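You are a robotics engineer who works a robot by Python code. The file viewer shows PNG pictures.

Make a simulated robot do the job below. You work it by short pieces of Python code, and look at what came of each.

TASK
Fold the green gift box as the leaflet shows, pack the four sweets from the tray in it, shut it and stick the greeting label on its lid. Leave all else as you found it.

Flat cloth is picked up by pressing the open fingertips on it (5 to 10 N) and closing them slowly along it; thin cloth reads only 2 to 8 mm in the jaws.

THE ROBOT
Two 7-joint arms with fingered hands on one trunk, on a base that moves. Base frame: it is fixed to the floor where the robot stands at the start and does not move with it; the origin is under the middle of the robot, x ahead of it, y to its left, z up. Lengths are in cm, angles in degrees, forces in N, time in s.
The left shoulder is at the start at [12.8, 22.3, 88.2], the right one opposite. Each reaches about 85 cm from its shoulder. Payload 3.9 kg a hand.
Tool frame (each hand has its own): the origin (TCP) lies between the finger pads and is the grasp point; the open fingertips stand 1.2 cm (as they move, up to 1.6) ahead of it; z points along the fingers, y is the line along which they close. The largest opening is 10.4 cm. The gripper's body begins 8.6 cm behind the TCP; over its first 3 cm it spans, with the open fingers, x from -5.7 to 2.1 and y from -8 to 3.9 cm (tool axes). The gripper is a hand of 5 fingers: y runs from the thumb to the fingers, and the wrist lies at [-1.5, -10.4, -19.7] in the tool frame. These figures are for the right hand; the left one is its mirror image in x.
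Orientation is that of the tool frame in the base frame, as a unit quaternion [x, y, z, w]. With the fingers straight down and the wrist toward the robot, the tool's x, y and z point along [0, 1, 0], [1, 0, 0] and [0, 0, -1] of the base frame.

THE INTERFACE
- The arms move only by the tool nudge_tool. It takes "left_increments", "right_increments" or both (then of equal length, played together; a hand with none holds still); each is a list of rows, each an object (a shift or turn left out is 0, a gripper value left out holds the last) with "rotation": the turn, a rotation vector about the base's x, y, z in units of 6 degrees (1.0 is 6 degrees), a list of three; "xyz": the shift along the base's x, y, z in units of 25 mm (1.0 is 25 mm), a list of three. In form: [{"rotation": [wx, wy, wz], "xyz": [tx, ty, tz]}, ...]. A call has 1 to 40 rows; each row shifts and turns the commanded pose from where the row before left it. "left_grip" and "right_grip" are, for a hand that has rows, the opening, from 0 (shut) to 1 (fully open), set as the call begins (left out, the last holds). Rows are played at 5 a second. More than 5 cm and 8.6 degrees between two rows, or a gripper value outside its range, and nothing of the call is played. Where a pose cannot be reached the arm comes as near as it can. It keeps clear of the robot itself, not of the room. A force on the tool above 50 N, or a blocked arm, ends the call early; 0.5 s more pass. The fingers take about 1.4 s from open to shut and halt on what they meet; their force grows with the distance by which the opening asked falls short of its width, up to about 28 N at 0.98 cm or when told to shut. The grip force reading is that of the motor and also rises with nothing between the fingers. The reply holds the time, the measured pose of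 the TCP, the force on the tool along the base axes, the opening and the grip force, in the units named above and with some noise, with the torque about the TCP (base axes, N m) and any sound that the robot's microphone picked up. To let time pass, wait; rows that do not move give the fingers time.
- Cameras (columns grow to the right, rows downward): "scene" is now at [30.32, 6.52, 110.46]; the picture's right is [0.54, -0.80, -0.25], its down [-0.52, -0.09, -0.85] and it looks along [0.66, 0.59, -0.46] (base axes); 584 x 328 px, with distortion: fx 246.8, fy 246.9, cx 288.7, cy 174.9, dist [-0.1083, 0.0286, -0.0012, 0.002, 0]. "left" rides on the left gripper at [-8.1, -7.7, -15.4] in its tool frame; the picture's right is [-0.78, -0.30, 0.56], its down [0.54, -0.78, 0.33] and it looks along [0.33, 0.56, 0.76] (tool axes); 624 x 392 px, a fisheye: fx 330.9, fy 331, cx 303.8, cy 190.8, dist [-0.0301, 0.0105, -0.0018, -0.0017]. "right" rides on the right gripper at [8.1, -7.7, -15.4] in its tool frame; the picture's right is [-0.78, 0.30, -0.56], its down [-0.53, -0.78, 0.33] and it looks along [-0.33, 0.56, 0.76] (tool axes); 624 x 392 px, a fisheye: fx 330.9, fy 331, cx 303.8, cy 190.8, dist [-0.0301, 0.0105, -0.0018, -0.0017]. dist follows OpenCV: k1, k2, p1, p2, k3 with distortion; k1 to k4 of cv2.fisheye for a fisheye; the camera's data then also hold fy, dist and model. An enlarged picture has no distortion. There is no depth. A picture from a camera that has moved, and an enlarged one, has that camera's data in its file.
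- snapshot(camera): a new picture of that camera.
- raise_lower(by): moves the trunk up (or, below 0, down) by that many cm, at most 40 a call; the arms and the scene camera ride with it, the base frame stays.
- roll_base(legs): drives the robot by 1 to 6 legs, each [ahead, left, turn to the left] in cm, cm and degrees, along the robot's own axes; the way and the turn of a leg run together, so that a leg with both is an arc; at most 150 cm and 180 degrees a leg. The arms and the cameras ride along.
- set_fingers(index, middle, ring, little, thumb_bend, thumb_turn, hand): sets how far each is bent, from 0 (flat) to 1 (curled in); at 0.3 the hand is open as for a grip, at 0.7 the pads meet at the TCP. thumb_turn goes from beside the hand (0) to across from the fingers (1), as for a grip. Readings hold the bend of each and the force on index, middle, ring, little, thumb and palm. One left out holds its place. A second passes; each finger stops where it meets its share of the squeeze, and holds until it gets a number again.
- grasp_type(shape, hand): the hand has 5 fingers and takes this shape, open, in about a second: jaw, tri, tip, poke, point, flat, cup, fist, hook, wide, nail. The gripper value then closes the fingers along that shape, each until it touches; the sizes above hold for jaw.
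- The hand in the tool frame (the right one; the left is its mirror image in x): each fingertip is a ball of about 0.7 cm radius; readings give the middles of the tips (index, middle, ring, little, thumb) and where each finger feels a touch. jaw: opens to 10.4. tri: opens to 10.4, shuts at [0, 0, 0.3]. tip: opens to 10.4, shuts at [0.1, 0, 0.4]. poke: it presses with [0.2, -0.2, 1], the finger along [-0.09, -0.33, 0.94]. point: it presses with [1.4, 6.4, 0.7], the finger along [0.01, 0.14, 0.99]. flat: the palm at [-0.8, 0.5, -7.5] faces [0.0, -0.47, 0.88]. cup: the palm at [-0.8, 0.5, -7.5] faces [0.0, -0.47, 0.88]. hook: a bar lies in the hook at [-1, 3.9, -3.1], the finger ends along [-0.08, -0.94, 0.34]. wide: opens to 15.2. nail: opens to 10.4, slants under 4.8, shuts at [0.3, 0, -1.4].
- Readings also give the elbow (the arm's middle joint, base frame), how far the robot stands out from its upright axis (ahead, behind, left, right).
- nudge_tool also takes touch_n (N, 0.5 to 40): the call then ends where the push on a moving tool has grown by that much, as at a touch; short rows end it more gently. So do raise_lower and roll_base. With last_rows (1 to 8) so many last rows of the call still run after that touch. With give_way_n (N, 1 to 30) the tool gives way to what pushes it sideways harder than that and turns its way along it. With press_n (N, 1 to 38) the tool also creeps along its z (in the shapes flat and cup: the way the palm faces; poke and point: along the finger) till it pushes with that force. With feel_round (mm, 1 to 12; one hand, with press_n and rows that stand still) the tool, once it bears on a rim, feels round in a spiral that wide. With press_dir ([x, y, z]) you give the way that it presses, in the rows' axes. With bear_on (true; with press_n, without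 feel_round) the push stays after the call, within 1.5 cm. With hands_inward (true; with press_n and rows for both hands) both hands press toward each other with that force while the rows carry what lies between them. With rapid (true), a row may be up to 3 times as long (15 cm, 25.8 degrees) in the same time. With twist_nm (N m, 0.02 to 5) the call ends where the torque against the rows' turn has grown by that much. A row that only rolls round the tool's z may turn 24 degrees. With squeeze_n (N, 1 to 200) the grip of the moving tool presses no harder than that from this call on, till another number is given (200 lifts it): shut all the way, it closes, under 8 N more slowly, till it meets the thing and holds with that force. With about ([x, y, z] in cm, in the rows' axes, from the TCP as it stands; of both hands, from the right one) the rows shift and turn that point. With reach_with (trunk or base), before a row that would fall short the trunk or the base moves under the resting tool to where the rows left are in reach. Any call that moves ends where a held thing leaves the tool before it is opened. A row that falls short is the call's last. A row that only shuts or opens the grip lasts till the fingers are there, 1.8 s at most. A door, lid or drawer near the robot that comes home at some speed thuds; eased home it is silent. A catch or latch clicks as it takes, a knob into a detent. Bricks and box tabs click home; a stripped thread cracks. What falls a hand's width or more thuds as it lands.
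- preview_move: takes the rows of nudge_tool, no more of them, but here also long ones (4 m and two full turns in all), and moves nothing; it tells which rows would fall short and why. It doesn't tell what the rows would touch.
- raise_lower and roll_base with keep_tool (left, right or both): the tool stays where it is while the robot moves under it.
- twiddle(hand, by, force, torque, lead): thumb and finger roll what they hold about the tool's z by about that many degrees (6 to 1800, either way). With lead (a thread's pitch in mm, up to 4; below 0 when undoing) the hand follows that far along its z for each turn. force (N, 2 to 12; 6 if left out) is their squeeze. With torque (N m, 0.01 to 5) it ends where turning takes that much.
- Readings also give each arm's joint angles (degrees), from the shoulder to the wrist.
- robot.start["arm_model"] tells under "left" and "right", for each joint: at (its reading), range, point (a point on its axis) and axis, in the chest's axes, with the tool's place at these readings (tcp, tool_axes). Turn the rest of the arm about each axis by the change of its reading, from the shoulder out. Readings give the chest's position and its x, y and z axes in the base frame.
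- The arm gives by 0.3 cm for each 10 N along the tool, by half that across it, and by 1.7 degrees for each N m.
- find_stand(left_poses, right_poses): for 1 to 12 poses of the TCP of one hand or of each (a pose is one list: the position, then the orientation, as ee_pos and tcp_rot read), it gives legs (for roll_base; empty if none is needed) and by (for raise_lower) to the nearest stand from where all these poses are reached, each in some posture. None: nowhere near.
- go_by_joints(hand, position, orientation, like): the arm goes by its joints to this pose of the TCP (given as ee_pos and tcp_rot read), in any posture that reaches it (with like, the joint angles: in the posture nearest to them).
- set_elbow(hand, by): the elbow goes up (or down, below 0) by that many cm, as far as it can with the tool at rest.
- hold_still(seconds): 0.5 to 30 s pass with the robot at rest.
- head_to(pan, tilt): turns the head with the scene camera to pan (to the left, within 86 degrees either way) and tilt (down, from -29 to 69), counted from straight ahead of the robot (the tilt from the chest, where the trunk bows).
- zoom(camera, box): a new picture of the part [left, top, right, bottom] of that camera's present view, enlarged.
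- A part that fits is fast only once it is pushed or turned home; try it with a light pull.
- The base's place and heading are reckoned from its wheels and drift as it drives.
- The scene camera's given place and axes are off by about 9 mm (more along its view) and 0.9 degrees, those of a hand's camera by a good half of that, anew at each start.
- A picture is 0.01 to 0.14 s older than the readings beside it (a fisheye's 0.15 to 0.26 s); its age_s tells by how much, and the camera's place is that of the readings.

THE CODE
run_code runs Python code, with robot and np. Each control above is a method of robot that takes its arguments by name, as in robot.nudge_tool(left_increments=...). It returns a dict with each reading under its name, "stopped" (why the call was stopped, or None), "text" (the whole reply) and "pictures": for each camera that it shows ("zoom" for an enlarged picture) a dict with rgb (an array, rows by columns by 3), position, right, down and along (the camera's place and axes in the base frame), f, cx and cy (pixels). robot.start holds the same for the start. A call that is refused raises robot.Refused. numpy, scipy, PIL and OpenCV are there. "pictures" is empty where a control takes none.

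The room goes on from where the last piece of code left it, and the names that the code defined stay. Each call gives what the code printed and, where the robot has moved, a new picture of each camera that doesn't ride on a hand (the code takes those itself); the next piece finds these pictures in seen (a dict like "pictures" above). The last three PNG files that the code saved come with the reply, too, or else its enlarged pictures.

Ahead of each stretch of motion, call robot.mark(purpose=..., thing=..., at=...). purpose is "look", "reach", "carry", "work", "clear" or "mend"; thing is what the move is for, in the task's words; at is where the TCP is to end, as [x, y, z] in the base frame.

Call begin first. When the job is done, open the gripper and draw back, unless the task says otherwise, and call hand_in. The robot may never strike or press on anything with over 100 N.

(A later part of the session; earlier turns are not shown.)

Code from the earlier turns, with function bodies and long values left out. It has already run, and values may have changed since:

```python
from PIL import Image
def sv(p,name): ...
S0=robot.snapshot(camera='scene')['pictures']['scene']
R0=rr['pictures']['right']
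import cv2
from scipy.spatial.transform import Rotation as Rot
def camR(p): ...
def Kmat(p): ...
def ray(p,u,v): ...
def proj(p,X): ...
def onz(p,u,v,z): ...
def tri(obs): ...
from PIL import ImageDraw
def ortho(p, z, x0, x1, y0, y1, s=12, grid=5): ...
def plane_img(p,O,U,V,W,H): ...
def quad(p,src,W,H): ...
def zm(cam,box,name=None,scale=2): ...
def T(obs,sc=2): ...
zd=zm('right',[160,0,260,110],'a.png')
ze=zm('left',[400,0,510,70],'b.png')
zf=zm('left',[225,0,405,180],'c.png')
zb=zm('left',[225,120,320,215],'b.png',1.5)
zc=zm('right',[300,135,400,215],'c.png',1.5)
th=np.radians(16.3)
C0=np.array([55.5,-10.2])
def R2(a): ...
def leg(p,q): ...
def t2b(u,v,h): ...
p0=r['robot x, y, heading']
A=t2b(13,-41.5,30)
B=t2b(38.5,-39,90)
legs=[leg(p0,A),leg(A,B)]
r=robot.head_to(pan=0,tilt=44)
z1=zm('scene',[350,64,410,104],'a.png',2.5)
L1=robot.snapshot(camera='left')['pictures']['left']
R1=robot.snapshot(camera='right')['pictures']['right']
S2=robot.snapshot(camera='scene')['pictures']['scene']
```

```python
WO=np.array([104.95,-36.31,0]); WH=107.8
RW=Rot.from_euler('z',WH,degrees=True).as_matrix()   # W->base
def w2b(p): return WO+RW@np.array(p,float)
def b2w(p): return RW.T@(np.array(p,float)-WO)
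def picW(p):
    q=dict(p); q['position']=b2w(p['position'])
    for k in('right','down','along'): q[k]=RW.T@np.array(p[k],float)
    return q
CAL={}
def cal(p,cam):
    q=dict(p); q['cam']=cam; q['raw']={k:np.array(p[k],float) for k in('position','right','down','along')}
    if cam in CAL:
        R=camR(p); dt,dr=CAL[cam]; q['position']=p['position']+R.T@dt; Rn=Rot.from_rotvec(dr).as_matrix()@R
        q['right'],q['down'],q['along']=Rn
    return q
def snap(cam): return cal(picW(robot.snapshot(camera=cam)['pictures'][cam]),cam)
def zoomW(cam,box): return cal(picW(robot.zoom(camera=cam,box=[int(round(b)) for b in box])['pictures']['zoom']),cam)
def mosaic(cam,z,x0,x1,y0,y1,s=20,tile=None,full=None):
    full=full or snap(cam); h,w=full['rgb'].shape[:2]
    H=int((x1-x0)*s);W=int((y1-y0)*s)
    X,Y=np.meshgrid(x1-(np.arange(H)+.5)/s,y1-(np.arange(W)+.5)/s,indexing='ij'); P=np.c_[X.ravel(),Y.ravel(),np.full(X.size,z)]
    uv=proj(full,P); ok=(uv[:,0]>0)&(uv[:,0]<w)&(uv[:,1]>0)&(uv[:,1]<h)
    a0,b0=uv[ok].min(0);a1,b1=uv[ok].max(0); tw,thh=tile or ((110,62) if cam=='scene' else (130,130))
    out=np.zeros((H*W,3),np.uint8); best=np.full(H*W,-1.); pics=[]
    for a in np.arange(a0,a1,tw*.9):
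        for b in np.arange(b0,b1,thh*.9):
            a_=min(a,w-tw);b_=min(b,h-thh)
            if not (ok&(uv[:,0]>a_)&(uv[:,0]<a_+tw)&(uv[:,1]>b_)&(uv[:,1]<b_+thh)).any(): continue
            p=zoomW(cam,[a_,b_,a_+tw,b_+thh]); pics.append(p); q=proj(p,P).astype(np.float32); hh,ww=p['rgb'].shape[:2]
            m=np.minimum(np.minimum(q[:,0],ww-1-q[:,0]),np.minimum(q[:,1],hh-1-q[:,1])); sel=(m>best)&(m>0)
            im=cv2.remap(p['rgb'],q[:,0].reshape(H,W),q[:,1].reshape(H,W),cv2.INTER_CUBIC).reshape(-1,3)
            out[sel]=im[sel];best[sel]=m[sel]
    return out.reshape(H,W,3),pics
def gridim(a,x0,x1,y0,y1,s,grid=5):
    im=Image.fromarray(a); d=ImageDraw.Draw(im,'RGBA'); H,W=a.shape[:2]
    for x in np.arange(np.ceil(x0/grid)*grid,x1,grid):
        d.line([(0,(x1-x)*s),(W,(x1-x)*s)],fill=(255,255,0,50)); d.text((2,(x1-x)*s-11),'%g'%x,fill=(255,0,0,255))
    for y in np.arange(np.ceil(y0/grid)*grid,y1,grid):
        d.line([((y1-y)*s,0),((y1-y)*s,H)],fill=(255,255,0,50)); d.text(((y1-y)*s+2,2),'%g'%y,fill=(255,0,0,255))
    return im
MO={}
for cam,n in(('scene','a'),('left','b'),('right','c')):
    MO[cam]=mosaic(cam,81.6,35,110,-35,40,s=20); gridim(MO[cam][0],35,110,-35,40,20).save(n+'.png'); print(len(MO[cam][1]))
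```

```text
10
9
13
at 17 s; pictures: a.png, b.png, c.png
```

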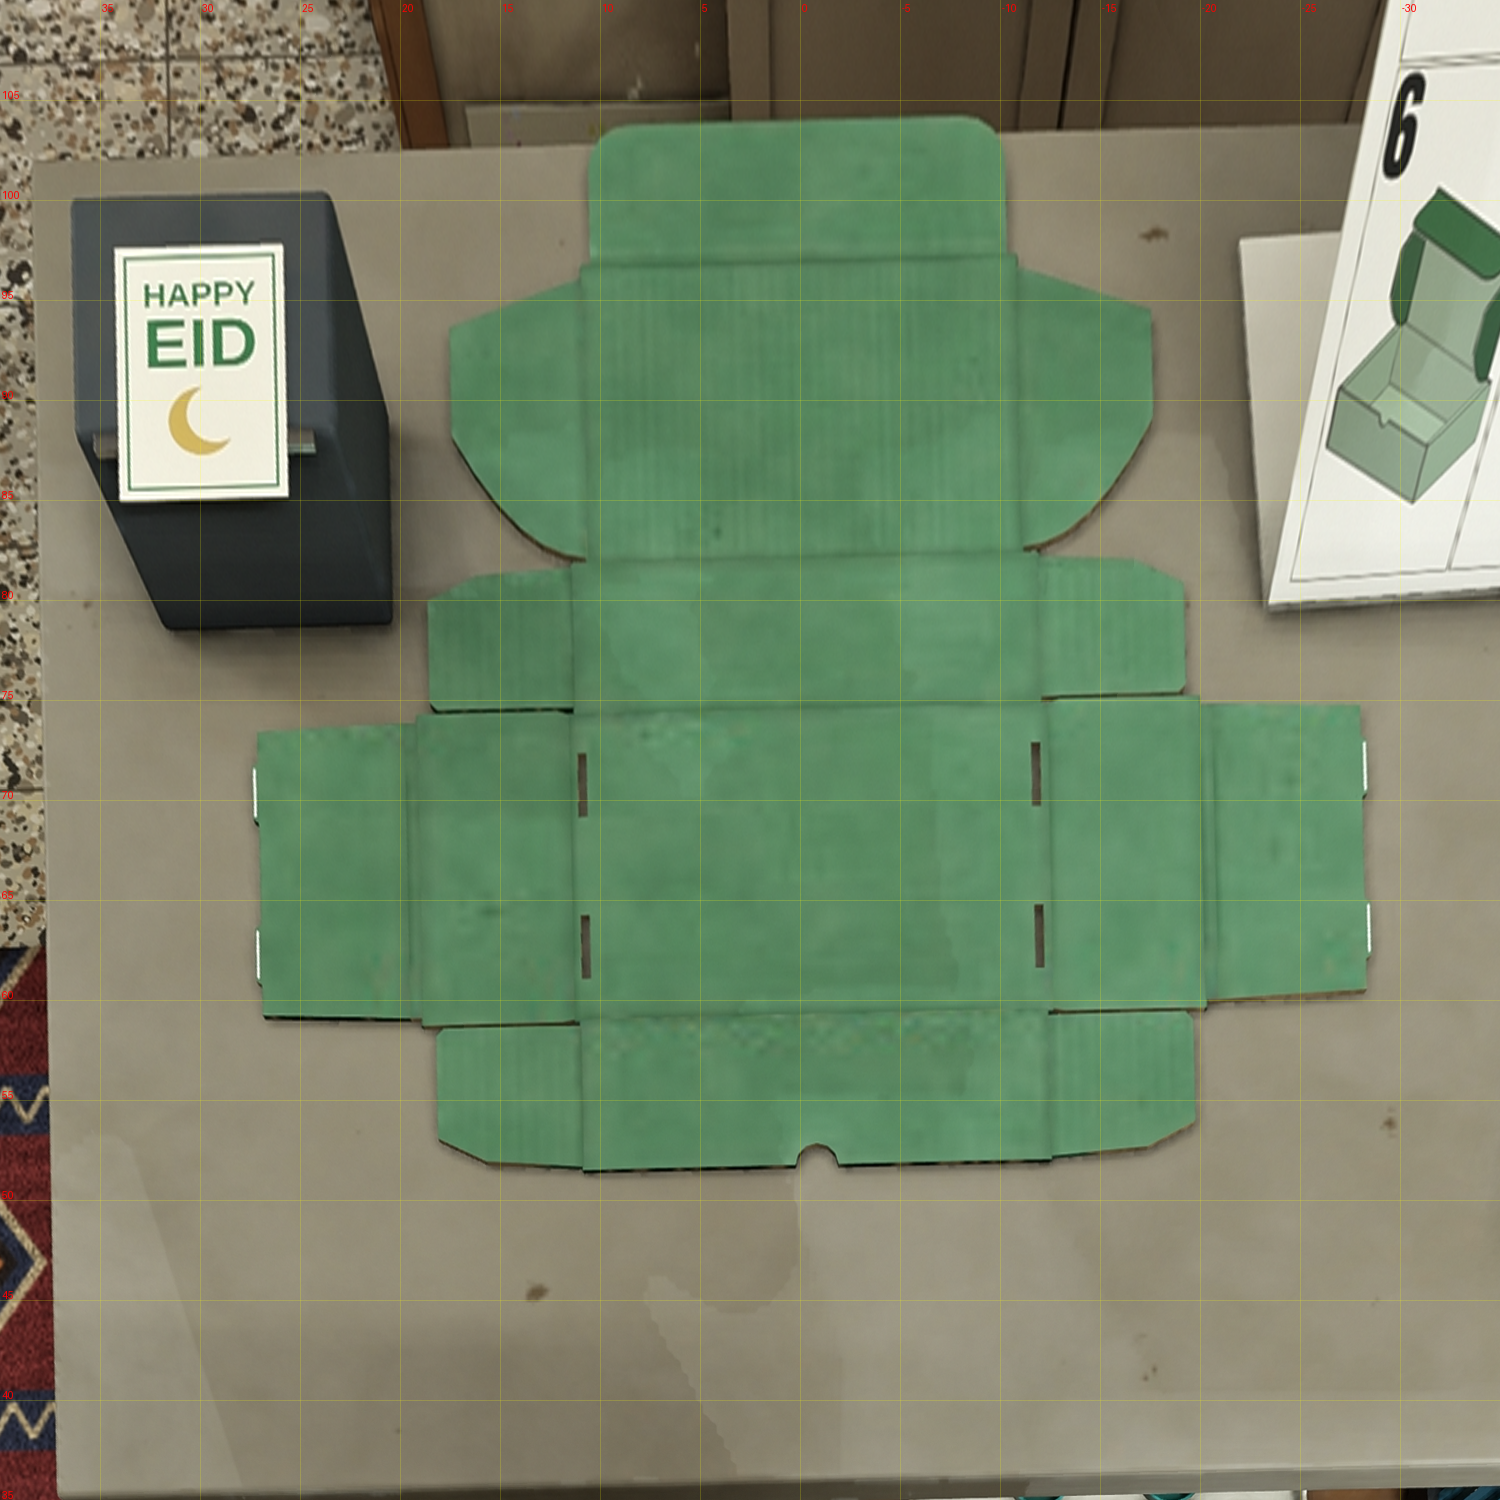

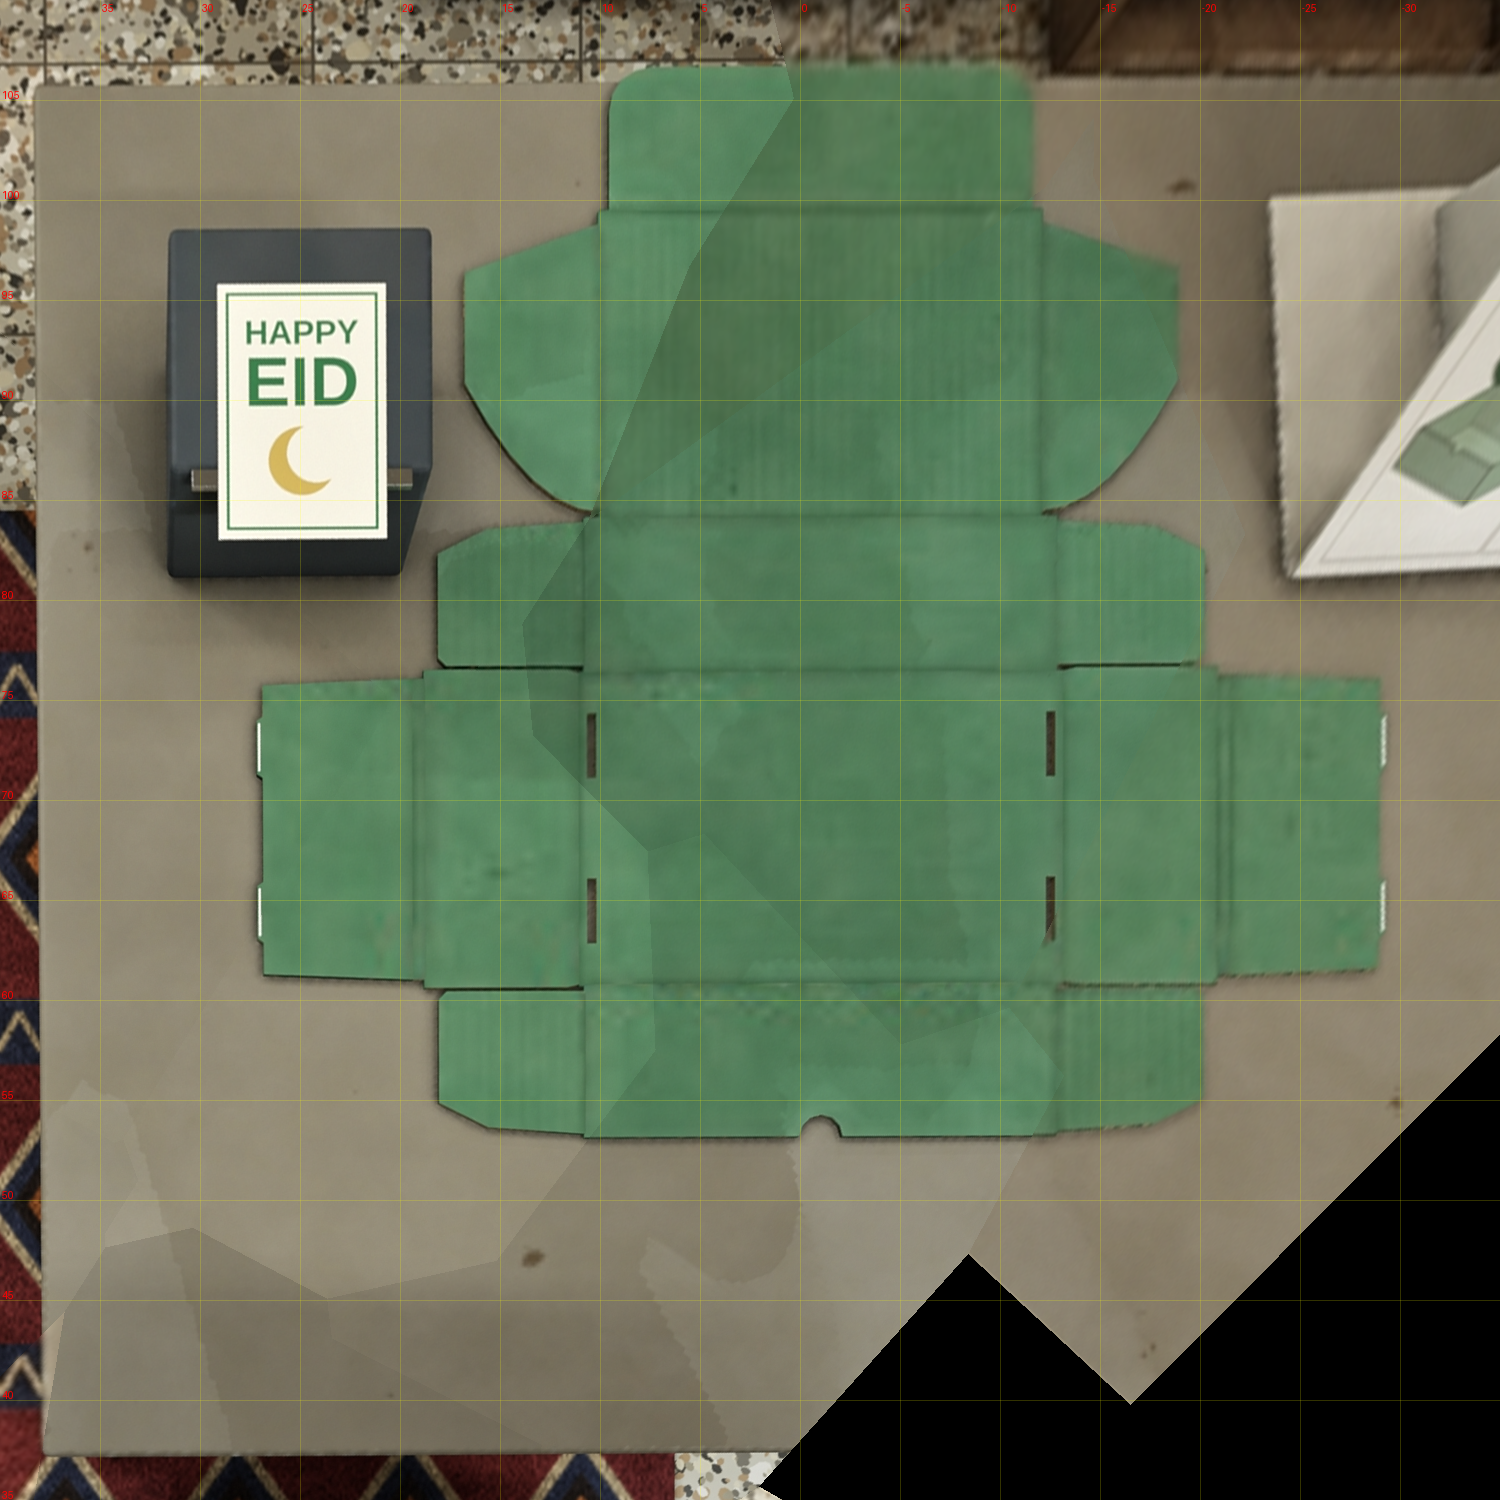

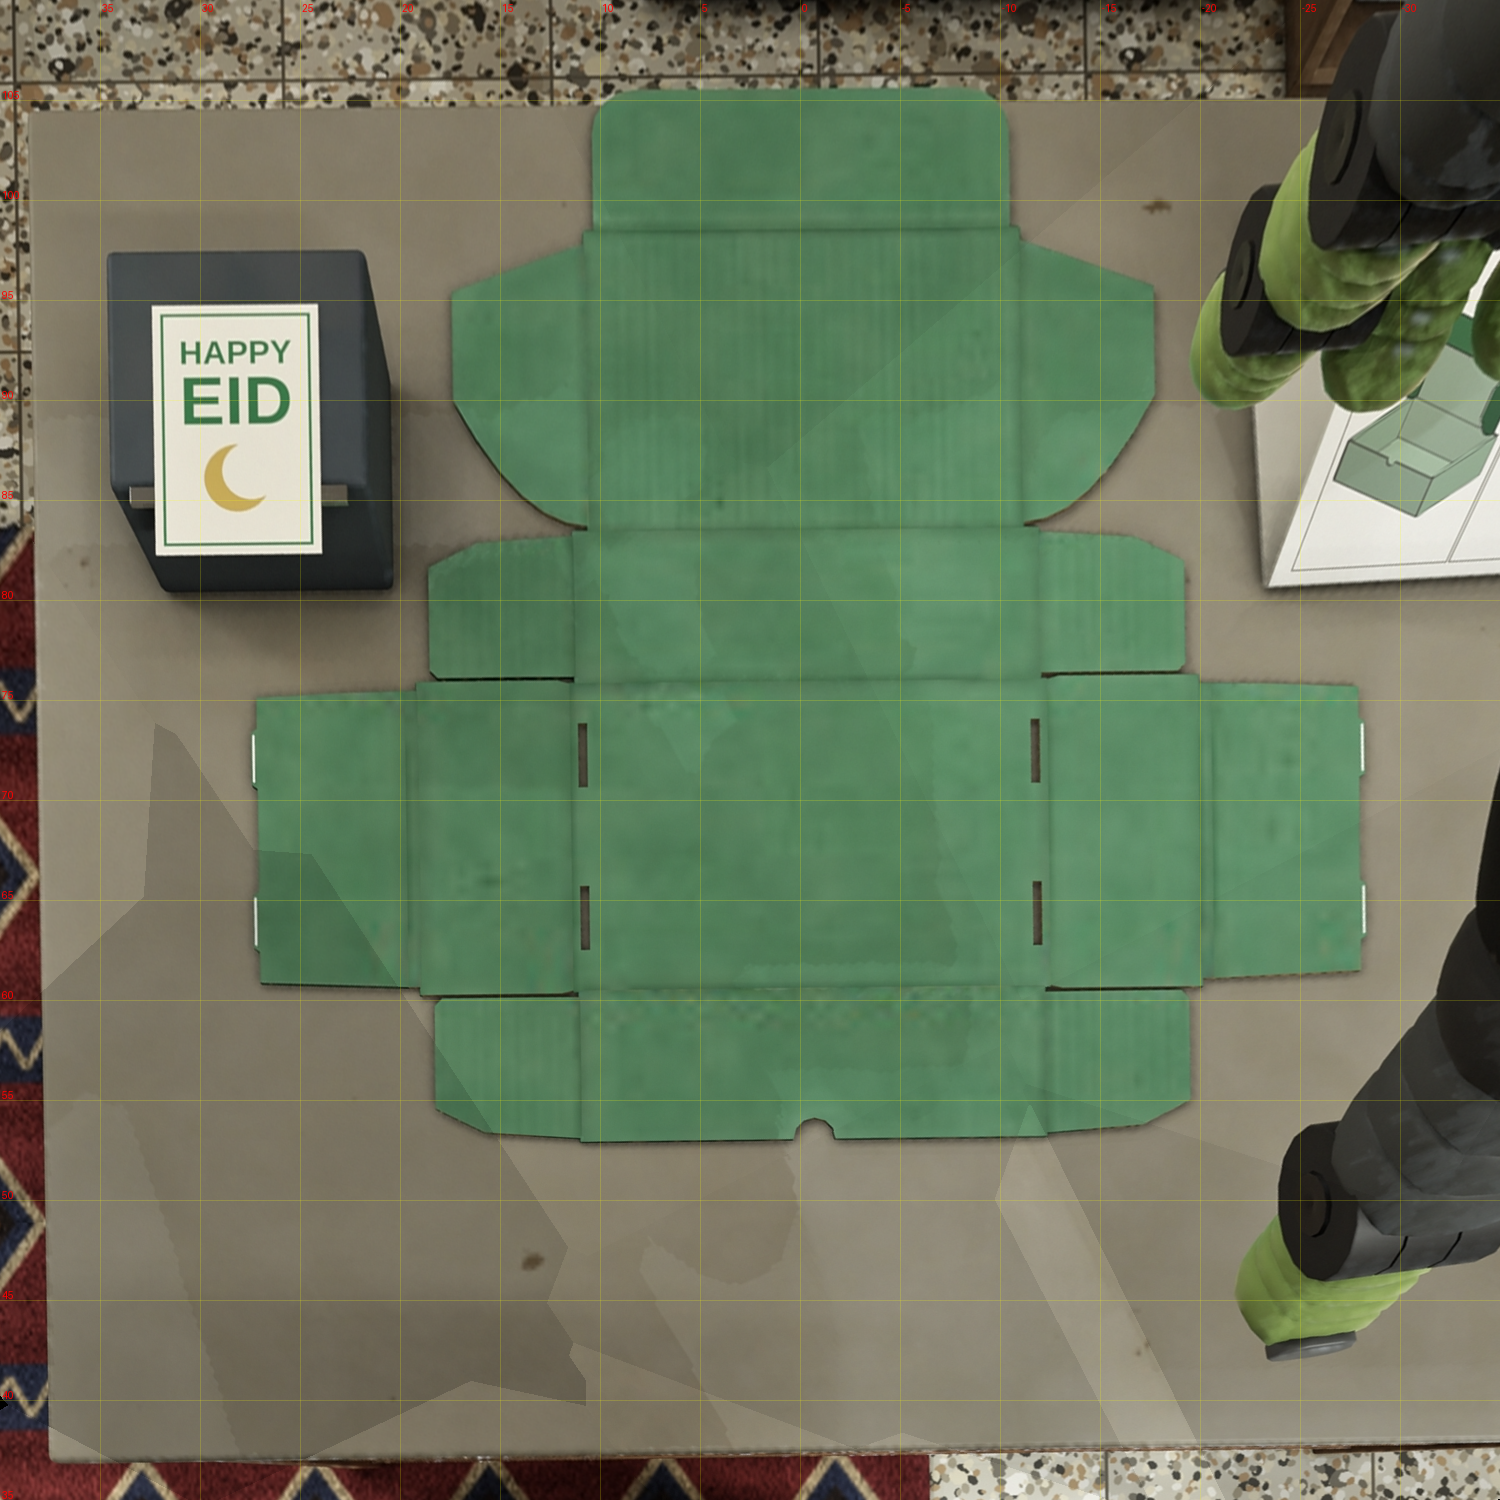

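```python
from scipy.optimize import least_squares
obs=dict(
scene=dict(sLB=(582.5,785),sLF=(586,946.5),sRB=(1036,773.5),sRF=(1040,935.5),iLB=(257,732),iLF=(264,1016),iRB=(1360,705),iRF=(1367,989),fL=(583,1168),fR=(1052,1157),lL=(580,265),lR=(1018,254),A=(537,1292),B=(1154,234),C=(1389,1124),D=(87,604),b1=(114,247),b2=(283,243),b3=(289,496),b4=(120,501)),
left=dict(sLB=(592,745.5),sLF=(592,910.5),sRB=(1051,743.5),sRF=(1051,908.5),iLB=(262,685),iLF=(264,973),iRB=(1380,679),iRF=(1379,969),fL=(584,1136),fR=(1056,1134),lL=(599,211),lR=(1043,208),A=(533,1257),B=(1182,186),C=(1396,1103),D=(88,547),b1=(217,283),b2=(386,283),b3=(387,538),b4=(218,540)),
right=dict(sLB=(583,755),sLF=(585,917.5),sRB=(1035.5,750.5),sRF=(1037.5,913),iLB=(256,698),iLF=(261,983),iRB=(1358,687),iRF=(1361,970),fL=(581,1141),fR=(1048,1135),lL=(583,231),lR=(1019,226),A=(532,1262),B=(1157,206),D=(84,563),b1=(152,306),b2=(318,304),b3=(322,553),b4=(156,555)))
OB=[] # cam, stand, pos, R, dir in cam, name, sigma(rad)
for cam in obs:
    p=MO[cam][1][0]; R=camR(p)
    for k,(c,r_) in obs[cam].items():
        X=np.array([110-r_/20,40-c/20,81.6]); d=R@(X-p['position']); OB.append((cam,1,p['position'],R,d/np.linalg.norm(d),k,0.0012 if k[0] not in 'ABCD' else .002))
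def addob(cam,p,u,v,k,sg,stand=0):
    q=picW(p); o,d=ray(q,u,v); R=camR(q); OB.append((cam,stand,o,R,R@d,k,sg))
h=lambda u,v,s=2:(u/s-.25,v/s-.25)
addob('right',zd,*h(366,660),'sLF',.0012);addob('right',zd,*h(932,959),'fL',.0012);addob('right',zd,*h(1170,1185),'A',.002)
addob('left',ze,*h(211,914),'sLF',.0012);addob('left',ze,*h(637,464),'fL',.0012);addob('left',ze,*h(995,233),'A',.002);addob('left',ze,*h(1115,1074),'iLF',.0012)
for k,uv in dict(sLB=(1091,670),sRB=(618,400),sRF=(787,195),iRB=(342,338),iRF=(587,25),b3=(1182,903)).items(): addob('left',zf,*h(*uv),k,.0015)
for k,uv in dict(iLB=(77,106),iLF=(164,138),b3=(79,45),b4=(53,87)).items(): addob('right',R0,*uv,k,.004)
for k,uv in dict(iLB=(932,695),iLF=(1189,695),b3=(886,550),b4=(851,631),b1=(679,633),sLF=(1129,534),sLB=(1015,541),sRF=(1127,408),sRB=(1043,418),iRF=(1154,349),iRB=(1028,367),A=(1412,540)).items(): addob('scene',S0,uv[0]/3-.33,uv[1]/3-.33,k,.003)
# fingertips seen by own camera
for cam,p,pix in(('right',zc,[(175,452),(335,570),(525,650)]),('left',zb,[(735,432),(552,565),(338,655)])):
    st=robot.start; Rt=Rot.from_quat(st[cam+'_tcp_rot']).as_matrix()
    tips=np.array(st[cam+'_ee_pos'])+np.array(st[cam+'_fingertips'])@Rt.T
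    print(cam,proj(p,tips[:3])*1.5,pix, .7/np.linalg.norm(tips[0]-p['position'])*p['f']*1.5)
names=sorted({o[5] for o in OB})
def unpack(x):
    C={c:(x[6*i:6*i+3],x[6*i+3:6*i+6]) for i,c in enumerate(('scene','left','right'))}
    return C,x[18:21],x[21],{n:x[22+3*i:25+3*i] for i,n in enumerate(names)}
def res(x):
    C,od,zt,P=unpack(x); out=[]
    Ro=Rot.from_euler('z',od[2]).as_matrix(); c0=np.array([68,0,0.])
    for cam,stand,o,R,d,k,sg in OB:
        X=P[k]
        if stand==0: X=c0+Ro@(X-c0)+np.array([od[0],od[1],0])
        dt,dr=C[cam]; c=Rot.from_rotvec(dr).as_matrix()@R@(X-o-R.T@dt); c/=np.linalg.norm(c); out+=list((c-d)/sg)
    for n in names:
        if n[0]=='s': out.append((P[n][2]-zt)/.02)
        elif n[0] in 'ABCD': out.append((P[n][2]-zt+.25)/.05)
        elif n[0]!='b': out.append((P[n][2]-zt)/.2)
    for c,(dt,dr) in C.items():
        out+=list(dt/(np.array([.5,.5,.7]) if c=='scene' else np.array([.3,.3,.4]))); out+=list(dr/np.radians(.55 if c=='scene' else .32))
    return np.array(out)
x0=np.zeros(22+3*len(names)); x0[21]=81.6
for i,n in enumerate(names):
    c,r_=obs['left'][n]; x0[22+3*i:25+3*i]=[110-r_/20,40-c/20,81.6]
sol=least_squares(res,x0); C,od,zt,P=unpack(sol.x)
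cov=np.linalg.inv(sol.jac.T@sol.jac); sd=np.sqrt(np.diag(cov))
print('cost',sol.cost,len(sol.fun),'zt',zt,sd[21],'od',od)
for c in C: print(c,C[c][0],np.degrees(C[c][1]))
for i,n in enumerate(names): print(n,P[n],sd[22+3*i:25+3*i])
```

```text
right [[176.46 462.68]
 [354.56 587.75]
 [547.19 687.06]] [(175, 452), (335, 570), (525, 650)] 94.03435869216514
left [[649.61 494.97]
 [476.52 617.5 ]
 [260.35 721.97]] [(735, 432), (552, 565), (338, 655)] 100.36686505223996
cost 25.80308848966563 298 zt 80.79084823934129 0.3346816126617245 od [ 0.49 -0.47 -0.03]
scene [-0.24  0.06 -0.21] [-0.38 -0.22 -0.74]
left [-0.67  0.19 -0.12] [ 0.59 -0.13 -0.07]
right [ 0.06  0.44 -0.79] [-0.15 -0.09 -0.3 ]
A [46.83 13.67 80.52] [0.19 0.25 0.33]
B [100.93 -18.68  80.54] [0.39 0.41 0.34]
C [ 54.72 -30.09  80.54] [0.27 0.39 0.34]
D [82.75 36.54 80.54] [0.28 0.3  0.34]
b1 [89.03 30.36 88.24] [0.32 0.28 0.35]
b2 [89.29 22.82 88.07] [0.35 0.29 0.39]
b3 [77.89 22.69 88.06] [0.26 0.26 0.32]
b4 [77.79 30.28 88.05] [0.27 0.26 0.34]
fL [52.9  11.17 80.76] [0.19 0.25 0.33]
fR [ 53.09 -12.77  80.74] [0.22 0.3  0.37]
iLB [75.53 27.63 80.92] [0.26 0.27 0.36]
iLF [61.08 27.48 80.74] [0.21 0.25 0.33]
iRB [ 76.   -28.74  80.76] [0.28 0.39 0.36]
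iRF [ 61.46 -28.88  80.73] [0.24 0.37 0.36]
lL [99.46 10.83 80.82] [0.36 0.32 0.37]
lR [ 99.68 -11.57  80.75] [0.38 0.37 0.38]
sLB [72.61 10.96 80.79] [0.24 0.27 0.34]
sLF [64.31 10.87 80.79] [0.21 0.26 0.33]
sRB [ 72.76 -12.21  80.79] [0.25 0.32 0.34]
sRF [ 64.44 -12.28  80.79] [0.23 0.31 0.34]
at 17 s; pictures: none, as the robot has not moved
```

```python
FIX=[] # cam,pos,R,dir,X,sigma
for cam,p,pix in(('right',zc,[(175,452),(335,570),(525,650)]),('left',zb,[(735,432),(552,565),(338,655)])):
    st=robot.start; Rt=Rot.from_quat(st[cam+'_tcp_rot']).as_matrix()
    tips=np.array(st[cam+'_ee_pos'])+np.array(st[cam+'_fingertips'])@Rt.T
    for X,(u,v) in zip(tips,pix):
        o,d=ray(p,u/1.5,v/1.5); FIX.append((cam,o,camR(p),camR(p)@d,X,.008))
ZT_MEAS=[]
def res2(x):
    out=list(res(x)); C,od,zt,P=unpack(x)
    for cam,o,R,d,X,sg in FIX:
        dt,dr=C[cam]; c=Rot.from_rotvec(dr).as_matrix()@R@(X-o-R.T@dt); c/=np.linalg.norm(c); out+=list((c-d)/sg)
    for z in ZT_MEAS: out.append((zt-z)/.05)
    return np.array(out)
def refit():
    global sol,C,od,zt,P
    sol=least_squares(res2,sol.x); C,od,zt,P=unpack(sol.x); CAL.update(C)
    print('cost',sol.cost,'zt',zt)
    for c in C: print(c,C[c][0],np.degrees(C[c][1]))
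refit()
for n in names: print(n,P[n])
ctr=np.mean([P[k] for k in('sLB','sLF','sRB','sRF')],0); dd=(P['iLB']+P['iLF']-P['iRB']-P['iRF']); ang=np.degrees(np.arctan2(-dd[0],dd[1])); print(ctr,ang)
# rectified view in the blank's frame
a,pics=mosaic('right',zt,ctr[0]-18,ctr[0]+41,ctr[1]-30,ctr[1]+30,s=25)
im=Image.fromarray(a).rotate(-ang,center=(750,41*25),resample=Image.BICUBIC)
gridim(np.array(im),-18,41,-30,30,25,grid=2).save('a.png')
```

```text
cost 27.03133572810768 zt 80.88386426684235
scene [-0.27  0.03 -0.13] [-0.41 -0.17 -0.72]
left [-0.65  0.19 -0.09] [ 0.6  -0.09 -0.03]
right [-0.01  0.29 -0.77] [-0.12 -0.1  -0.24]
A [46.87 13.73 80.62]
B [100.9  -18.53  80.63]
C [ 54.77 -29.95  80.63]
D [82.7  36.59 80.63]
b1 [88.96 30.42 88.34]
b2 [89.23 22.89 88.16]
b3 [77.85 22.76 88.15]
b4 [77.75 30.32 88.15]
fL [52.94 11.23 80.85]
fR [ 53.14 -12.66  80.82]
iLB [75.49 27.68 81.03]
iLF [61.08 27.52 80.84]
iRB [ 76.02 -28.59  80.85]
iRF [ 61.5  -28.74  80.82]
lL [99.4  10.93 80.91]
lR [ 99.65 -11.43  80.85]
sLB [72.6  11.05 80.89]
sLF [64.32 10.95 80.89]
sRB [ 72.76 -12.09  80.88]
sRF [ 64.47 -12.17  80.88]
[68.54 -0.56 80.88] 0.4854714661962457
at 17 s; pictures: a.png
```

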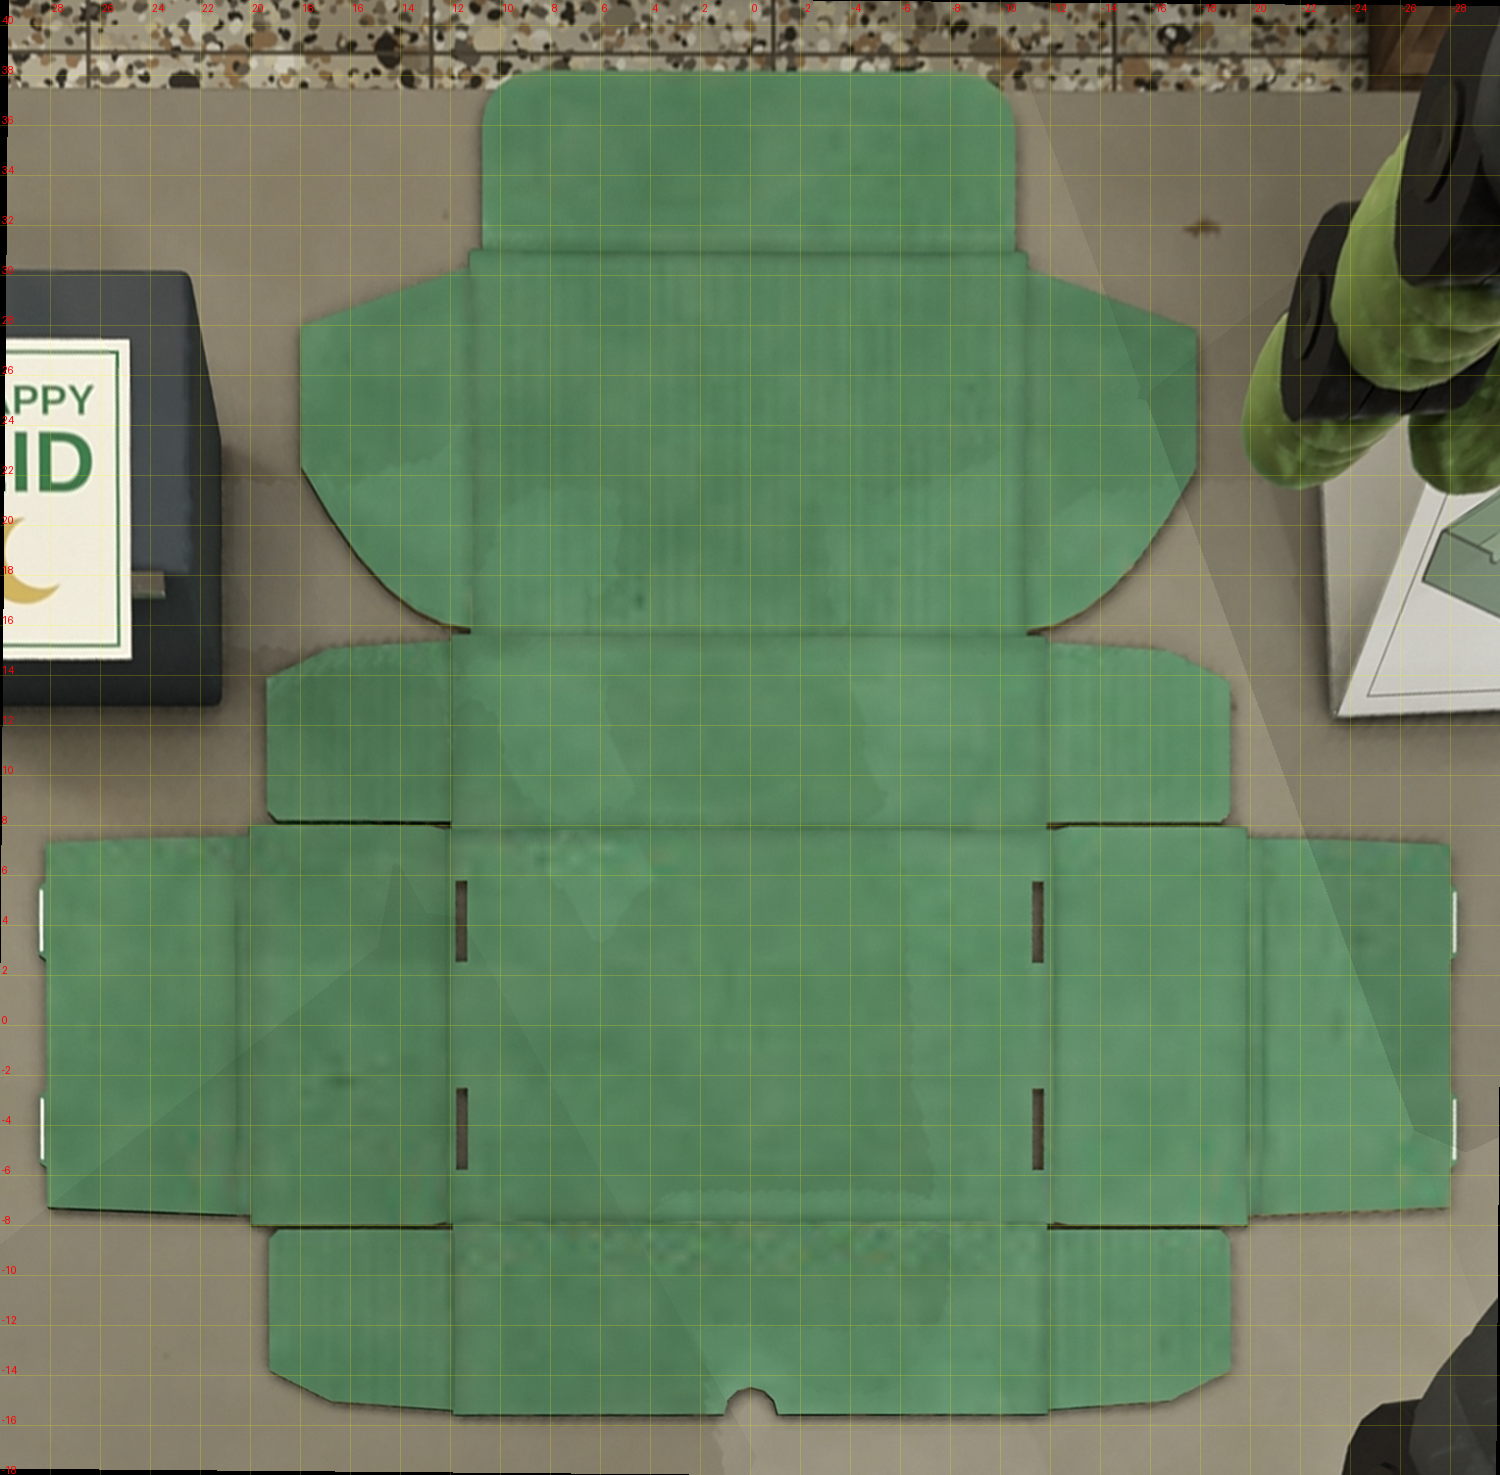

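```python
from scipy.interpolate import CubicHermiteSpline, PchipInterpolator
from scipy.spatial.transform import Slerp
ST=dict(r)   # last readings
def upd(r):
    ST.update({k:v for k,v in r.items() if k!='pictures'}); return r
R0m=np.array([[0,1,0],[1,0,0],[0,0,-1.]]).T
def rot(ax,a): return Rot.from_rotvec(np.radians(a)*np.array({'x':[1,0,0],'y':[0,1,0],'z':[0,0,1]}[ax] if isinstance(ax,str) else ax,float)).as_matrix()
def ori(yaw=0,pitch=0,bank=0,roll=0): return rot('z',yaw)@rot('x',bank)@rot('y',-pitch)@R0m@rot('z',roll)
def pose(h): return b2w(ST[h+'_ee_pos']),RW.T@Rot.from_quat(ST[h+'_tcp_rot']).as_matrix()
def tipsW(h): p,R=pose(h); return p+np.array(ST[h+'_fingertips'])@R.T
def forceW(h): return RW.T@np.array(ST[h+'_force'])
def at(pt,R,loc): return (np.array(pt,float)-R@np.array(loc,float),R)
def angd(Ra,Rb): return np.degrees(Rot.from_matrix(Rb@Ra.T).magnitude())
def chestW(): return b2w(ST['chest position']),RW.T@np.array(ST['chest axes']).T
AM=robot.start['arm_model']
def fk(h,q,chest=None):
    m=AM[h]; c,Rc=chest or chestW(); R=np.eye(3);t=np.zeros(3); J=[];A=[]
    for i in range(7):
        a=np.array(m['axis'][i]);p=np.array(m['point'][i]); J.append(R@p+t);A.append(R@a)
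        Ri=Rot.from_rotvec(a/np.linalg.norm(a)*np.radians(q[i]-m['at'][i])).as_matrix(); t=R@(p-Ri@p)+t; R=R@Ri
    return c+Rc@(R@np.array(m['tcp'])+t),Rc@R@np.array(m['tool_axes']).T,c+np.array(J)@Rc.T,np.array(A)@Rc.T
def ik(h,P,q0=None,chest=None,it=80):
    q=np.array(q0 if q0 is not None else ST[h+'_joint angles'],float); lo,hi=np.array(AM[h]['range']).T; mid=(lo+hi)/2; half=(hi-lo)/2
    for k in range(it):
        p,R,Jp,A=fk(h,q,chest); e=np.r_[P[0]-p,20*Rot.from_matrix(P[1]@R.T).as_rotvec()]
        J=np.vstack([np.cross(A,p-Jp).T,20*A.T]); n=np.linalg.norm(e)
        if n>8: e=e*8/n
        Ji=J.T@np.linalg.inv(J@J.T+4*np.eye(6)); g=-((q-mid)/half)**5*0.15*(k<it-15)
        q=np.clip(q+np.degrees(Ji@e+(np.eye(7)-Ji@J)@g),lo,hi)
    p,R,Jp,A=fk(h,q,chest); return q,float(np.linalg.norm(P[0]-p)),angd(R,P[1]),Jp
for h_ in('left','right'):
    p,R,J,A=fk(h_,ST[h_+'_joint angles']); print(h_,p,pose(h_)[0],angd(R,pose(h_)[1]),J[1],J[3],J[5])
def line(A,B,n):
    s=Slerp([0,1],Rot.from_matrix([A[1],B[1]])); return [(A[0]+(B[0]-A[0])*t,s(t).as_matrix()) for t in np.arange(1,n+1)/n]
def path(h,wps,v=3.5,w=7.,smooth=True,start=None,n=None):
    P=[start or pose(h)]+[(np.array(p,float),R) for p,R in wps]
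    d=[max(np.linalg.norm(b[0]-a[0])/v,angd(a[1],b[1])/w,1e-3) for a,b in zip(P,P[1:])]
    if not smooth:
        out=[]
        for a,b,k in zip(P,P[1:],d): out+=line(a,b,int(np.ceil(k)))
        return out
    T=np.r_[0,np.cumsum(d)]; f=PchipInterpolator(T,np.array([p for p,_ in P])); s=Slerp(T,Rot.from_matrix([R for _,R in P]))
    N=n or int(np.ceil(T[-1]*1.1))+1
    while True:
        u=np.arange(1,N+1)/N; u=np.clip((u-0.035*np.sin(2*np.pi*u))*T[-1],0,T[-1]); out=[(f(t),s(t).as_matrix()) for t in u]
        Q=[P[0]]+out
        if all(np.linalg.norm(b[0]-a[0])<4.9 and angd(a[1],b[1])<8.4 for a,b in zip(Q,Q[1:])): return out
        N+=1
def rows(h,poses,start=None):
    a=start or pose(h); out=[]
    for b in poses:
        out.append({'xyz':[float(x) for x in RW@(b[0]-a[0])/2.5],'rotation':[float(x) for x in RW@np.degrees(Rot.from_matrix(b[1]@a[1].T).as_rotvec())/6]}); a=b
    return out
def incs(left,right):
    n=max(len(left or []),len(right or [])); kw={}
    for h,P in(('left',left),('right',right)):
        if P: kw[h+'_increments']=rows(h,list(P)+[P[-1]]*(n-len(P)))
    return kw,n
def prev(left=None,right=None):
    kw,n=incs(left,right)
    if n>40:
        k=int(np.ceil(n/40)); sub=lambda P:P and (P[k-1::k]+[P[-1]])[:40]; kw,n=incs(sub(left),sub(right))
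    r=robot.preview_move(**kw); print('PREVIEW',r['text'][:700]); return r
def report(r,hs=('left','right')):
    print('t',r['t'],'stopped:',r['stopped'])
    known=set(robot.start.keys())
    for ln in r['text'].split('\n'):
        if ln.split(':')[0] not in known: print('  >>',ln)
    for h in hs:
        p,R=pose(h); print(' ',h,'p',p,'z',R[:,2],'y',R[:,1],'F',forceW(h),'w',ST[h+'_gripper_width'],'ff',ST[h+'_finger forces'])
def run(left=None,right=None,quiet=False,**kw):
    inc,n=incs(left,right); k=int(np.ceil(n/40)); m=int(np.ceil(n/k))
    for i in range(0,n,m):
        r=upd(robot.nudge_tool(**{a:b[i:i+m] for a,b in inc.items()},**kw))
        if r['stopped']: break
    if not quiet: report(r,[h for h,P in(('left',left),('right',right)) if P])
    return r
def mark(purpose,thing,p): robot.mark(purpose=purpose,thing=thing,at=[round(float(x),1) for x in w2b(p)])
# candidate stands
c1,R1c=chestW(); print(c1)
def chest_at(dz,dx):
    f=-dz/25; return np.array([c1[0]+11.9*f+dx,c1[1],c1[2]-27.4*f]),rot('y',1.9+23*f)
TH=np.array([0,-6,.2]); cx=50.5
tests={'drag':('left',(np.array([70,3,82.]),ori(-80))),'hold':('left',(np.array([cx+1.5,3,82.]),ori(-80))),
 'front scoop':('right',at([36,-6,80],ori(0,45),TH)),'front end':('right',at([46,-6,86],ori(0,20),TH)),
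 'side scoop':('left',at([cx,29,81.4],ori(-90,40),TH)),'ear scoop':('left',at([cx+12,20,81.4],ori(-80,40),TH)),'side pinch':('left',(np.array([cx,12,85.]),ori(-90))),
 'label':('left',(np.array([79,26.5,88.]),ori(0,70))),'sweet':('right',(np.array([70,-48,82.]),ori(0)))}
for dz,dx in((0,0),(0,5),(-8,0),(-8,5),(-14,0),(-14,5)):
    print('dz',dz,'dx',dx)
    for k,(h_,P_) in tests.items():
        q,e,ea,J=ik(h_,P_,chest=chest_at(dz,dx),it=120); print('   %-12s'%k,'err %.1f %.0f'%(e,ea),np.round(q).astype(int),'elbow',np.round(J[3]))
```

```text
left [ 44.05  40.81 130.6 ] [ 44.16  40.93 130.93] 0.2573567344449704 [  1.2   22.07 117.28] [ 18.62  48.86 124.75] [ 33.52  42.2  150.29]
right [ 43.33   1.13 131.99] [ 43.51   1.25 132.35] 0.13475694752475617 [  1.26 -22.54 117.22] [ 26.51 -26.66 137.78] [ 32.76  -0.44 151.64]
[ -2.73  -0.07 117.9 ]
dz 0 dx 0
   drag         err 20.5 30 [  84  -19  -55    2  100  -65 -101] elbow [ 32.  10. 114.]
   hold         err 0.0 0 [ 60  22 -64  72  83 -63 -43] elbow [ 28.  33. 102.]
   front scoop  err 3.1 7 [  92   -8 -147  121 -164  115  -20] elbow [ 34. -17. 116.]
   front end    err 0.0 0 [  92   25 -117  110 -160   74  -69] elbow [ 32. -35. 117.]
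   side scoop   err 0.0 0 [ 48  31 -23  40 114 -99 -99] elbow [23. 38. 99.]
   ear scoop    err 1.6 3 [  63   14  -12   15   94  -84 -104] elbow [ 30.  30. 104.]
   side pinch   err 0.0 0 [ 62  33 -62  75  95 -72 -59] elbow [ 26.  38. 104.]
   label        err 1.2 2 [ 62   4  54   2 -59  45   8] elbow [ 30.  26. 102.]
   sweet        err 3.1 41 [  75   26  -72    4  -83   40 -172] elbow [ 30. -35. 109.]
dz 0 dx 5
   drag         err 4.4 7 [ 79 -10 -51   2  88 -65 -87] elbow [ 38.  15. 111.]
   hold         err 0.0 0 [ 58  28 -67  86  80 -61 -34] elbow [ 31.  36. 101.]
   front scoop  err 7.3 15 [  91  -16 -147  127 -159  115  -10] elbow [ 37. -12. 115.]
   front end    err 0.0 0 [  95   23 -122  119 -161   82  -62] elbow [ 37. -34. 118.]
   side scoop   err 0.0 0 [ 34  38 -19  61 118 -94 -93] elbow [22. 42. 96.]
   ear scoop    err 0.0 0 [ 52  18 -16  34 101 -85 -96] elbow [32. 32. 99.]
   side pinch   err 0.0 0 [ 59  40 -63  90  93 -69 -51] elbow [ 29.  42. 104.]
   label        err 0.0 0 [ 54  25 -74  41 -90 -46 159] elbow [31. 34. 99.]
   sweet        err 1.4 21 [  72   41  -78   33  -90   40 -172] elbow [ 31. -43. 109.]
dz -8 dx 0
   drag         err 1.5 3 [ 89  -2 -52  14  85 -72 -72] elbow [ 37.  19. 104.]
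   hold         err 0.0 0 [ 76  29 -67  89  86 -67 -29] elbow [32. 36. 97.]
   front scoop  err 2.0 4 [ 119  -18 -147  138 -148  115   -6] elbow [ 34. -11. 117.]
   front end    err 0.0 0 [ 111   27 -113  122 -148   82  -72] elbow [ 34. -36. 113.]
   side scoop   err 0.0 0 [ 48  41 -18  68 121 -94 -80] elbow [22. 43. 90.]
   ear scoop    err 0.0 0 [ 64  22 -19  45 104 -85 -82] elbow [31. 34. 92.]
   side pinch   err 0.0 0 [ 78  41 -64  91 100 -75 -46] elbow [29. 42. 99.]
   label        err 0.0 0 [ 48   2   9  57 -42  14  39] elbow [27. 24. 84.]
   sweet        err 1.2 17 [  90   43  -82   36  -90   49 -172] elbow [ 30. -44. 104.]
dz -8 dx 5
   drag         err 0.0 0 [ 84   8 -59  39  89 -74 -58] elbow [ 42.  25. 100.]
   hold         err 0.0 0 [ 75  34 -69 101  83 -65 -20] elbow [36. 39. 97.]
   front scoop  err 2.8 11 [ 117  -23 -147  142 -134  115    8] elbow [ 39.  -9. 115.]
   front end    err 0.0 0 [ 115   25 -116  131 -146   87  -63] elbow [ 39. -35. 116.]
   side scoop   err 0.0 0 [ 36  45 -11  82 123 -91 -76] elbow [22. 45. 88.]
   ear scoop    err 0.0 0 [ 53  28 -18  66 107 -81 -73] elbow [31. 37. 88.]
   side pinch   err 0.0 0 [ 75  47 -64 103  99 -72 -40] elbow [32. 45. 99.]
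   label        err 0.0 0 [ 44  29 -35  74 -86 -25 124] elbow [28. 37. 85.]
   sweet        err 0.3 4 [  92   57  -89   59  -93   46 -172] elbow [ 29. -49. 105.]
dz -14 dx 0
   drag         err 0.0 0 [ 99   1 -56  22  89 -80 -64] elbow [40. 21. 99.]
   hold         err 0.0 0 [ 90  32 -68  97  91 -70 -20] elbow [35. 38. 94.]
   front scoop  err 2.3 4 [ 140  -19 -138  144 -136  114   -3] elbow [ 33. -10. 117.]
   front end    err 0.0 0 [ 125   29 -106  128 -136   86  -74] elbow [ 35. -37. 111.]
   side scoop   err 0.0 0 [ 52  45 -13  81 125 -92 -68] elbow [23. 45. 84.]
   ear scoop    err 0.0 0 [ 68  28 -20  63 108 -82 -67] elbow [32. 37. 85.]
   side pinch   err 0.0 0 [ 91  44 -65  98 105 -78 -39] elbow [32. 44. 96.]
   label        err 0.0 0 [ 51  17 -12  76 -54  -8  74] elbow [28. 31. 77.]
   sweet        err 0.6 8 [ 104   52  -87   52  -92   55 -172] elbow [ 29. -47. 101.]
dz -14 dx 5
   drag         err 0.0 0 [ 94  15 -63  55  93 -76 -45] elbow [44. 29. 96.]
   hold         err 0.0 0 [ 89  37 -69 109  89 -68 -12] elbow [39. 40. 94.]
   front scoop  err 4.5 13 [ 140  -23 -132  144 -122  115    8] elbow [ 38.  -8. 117.]
   front end    err 0.0 0 [ 130   27 -108  137 -133   90  -65] elbow [ 40. -36. 113.]
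   side scoop   err 0.0 0 [ 41  48  -4  93 127 -90 -65] elbow [24. 46. 82.]
   ear scoop    err 0.0 0 [ 58  33 -17  79 109 -79 -61] elbow [33. 39. 82.]
   side pinch   err 0.0 0 [ 90  49 -64 110 105 -75 -32] elbow [35. 46. 96.]
   label        err 0.0 0 [ 45  27 -20  90 -50 -18  79] elbow [29. 36. 76.]
   sweet        err 0.0 0 [ 103   63  -86   69  -96   55 -172] elbow [ 29. -51. 101.]
at 17 s; pictures: none, as the robot has not moved
```

```python
def follow(h,poses,chest=None,q=None):
    q=np.array(ST[h+'_joint angles'] if q is None else q,float); out=[]
    for P_ in poses:
        q,e,ea,J=ik(h,P_,q,chest,it=30); out.append((q,e,ea,J))
    return out
tests={'hold':('left',(np.array([69.5,3,82.]),ori(-75))),
 'front scoop':('right',at([52,-6,81.5],ori(0,50),TH)),'front scoop y15':('right',at([52,-6,81.5],ori(15,50),TH)),'front end':('right',at([63.5,-6,86],ori(0,40),TH)),
 'R side scoop':('right',at([55,-29,81.4],ori(90,45),TH)),'L side scoop':('left',at([55,28,81.4],ori(-90,45),TH)),
 'R ear scoop':('right',at([66,-20,81.4],ori(80,45),TH)),'L ear scoop':('left',at([66,19,81.4],ori(-80,45),TH)),'R side pinch':('right',(np.array([55,-12,85.]),ori(90))),
 'sweet':('right',(np.array([70,-48,82.]),ori(30)))}
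for dz,dx in((-8,4),(-12,2),(-12,5)):
    print('dz',dz,'dx',dx); ch=chest_at(dz,dx)
    for k,(h_,P_) in tests.items():
        q,e,ea,J=follow(h_,path(h_,[P_]),ch)[-1]; print('   %-15s'%k,'err %.1f %.0f'%(e,ea),np.round(q).astype(int),'elbow',np.round(J[3]))
```

```text
dz -8 dx 4
   hold            err 0.0 0 [ 84  10 -63  42  90 -70 -52] elbow [ 41.  26. 100.]
   front scoop     err 1.1 2 [ 119   -2 -147  123 -164  103  -24] elbow [ 40. -20. 118.]
   front scoop y15 err 5.7 14 [ 126   -7 -147  127 -164   94  -13] elbow [ 38. -17. 121.]
   front end       err 0.6 2 [ 118   16 -132  103 -164   71  -54] elbow [ 40. -30. 117.]
   R side scoop    err 6.0 88 [  56   21   11   52  -87  112 -172] elbow [ 32. -35.  89.]
   L side scoop    err 0.0 0 [ 47  38 -14  65 122 -96 -81] elbow [27. 42. 89.]
   R ear scoop     err 6.6 104 [  75   15   -4   18  -87   90 -172] elbow [ 39. -31.  97.]
   L ear scoop     err 0.0 0 [ 61  21 -16  47 107 -85 -83] elbow [34. 33. 91.]
   R side pinch    err 3.7 54 [  72   33  -51   86  -89   84 -172] elbow [ 35. -39.  96.]
   sweet           err 4.3 67 [  86   40  -54   20  -88   66 -172] elbow [ 35. -42. 103.]
dz -12 dx 2
   hold            err 0.0 0 [ 92  10 -64  43  92 -73 -49] elbow [41. 26. 98.]
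   front scoop     err 0.0 0 [ 130    1 -146  127 -164  100  -28] elbow [ 39. -22. 117.]
   front scoop y15 err 2.9 12 [ 137   -2 -147  130 -164   90  -17] elbow [ 37. -20. 120.]
   front end       err 0.1 0 [ 118   23 -118  105 -164   72  -68] elbow [ 39. -34. 111.]
   R side scoop    err 5.4 79 [  61   20   15   59  -88  115 -172] elbow [ 33. -34.  85.]
   L side scoop    err 0.0 0 [ 54  39 -13  69 123 -95 -74] elbow [27. 42. 85.]
   R ear scoop     err 6.2 94 [  79   16   -4   28  -88   91 -172] elbow [ 38. -31.  92.]
   L ear scoop     err 0.0 0 [ 67  23 -17  51 108 -84 -76] elbow [35. 34. 87.]
   R side pinch    err 3.5 51 [  78   31  -47   86  -89   90 -172] elbow [ 35. -38.  93.]
   sweet           err 4.1 64 [  95   40  -57   21  -88   70 -172] elbow [ 35. -42. 101.]
dz -12 dx 5
   hold            err 0.0 0 [ 90  17 -66  57  92 -71 -41] elbow [43. 30. 97.]
   front scoop     err 0.0 0 [ 131   -2 -146  132 -161  105  -24] elbow [ 41. -20. 117.]
   front scoop y15 err 3.9 9 [ 138   -6 -147  135 -164   96  -13] elbow [ 39. -18. 121.]
   front end       err 0.1 0 [ 120   24 -119  111 -164   77  -66] elbow [ 41. -34. 111.]
   R side scoop    err 5.8 74 [  56   18   21   69  -86  115 -172] elbow [ 34. -33.  82.]
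   L side scoop    err 0.0 0 [ 47  41 -10  78 125 -93 -72] elbow [27. 43. 84.]
   R ear scoop     err 5.5 82 [  67   16    1   50  -88   93 -172] elbow [ 39. -32.  87.]
   L ear scoop     err 0.0 0 [ 61  26 -16  63 110 -82 -71] elbow [35. 36. 85.]
   R side pinch    err 3.1 46 [  75   34  -45   95  -89   90 -172] elbow [ 37. -40.  92.]
   sweet           err 3.6 53 [  88   50  -55   42  -89   70 -172] elbow [ 34. -47.  99.]
at 17 s; pictures: none, as the robot has not moved
```

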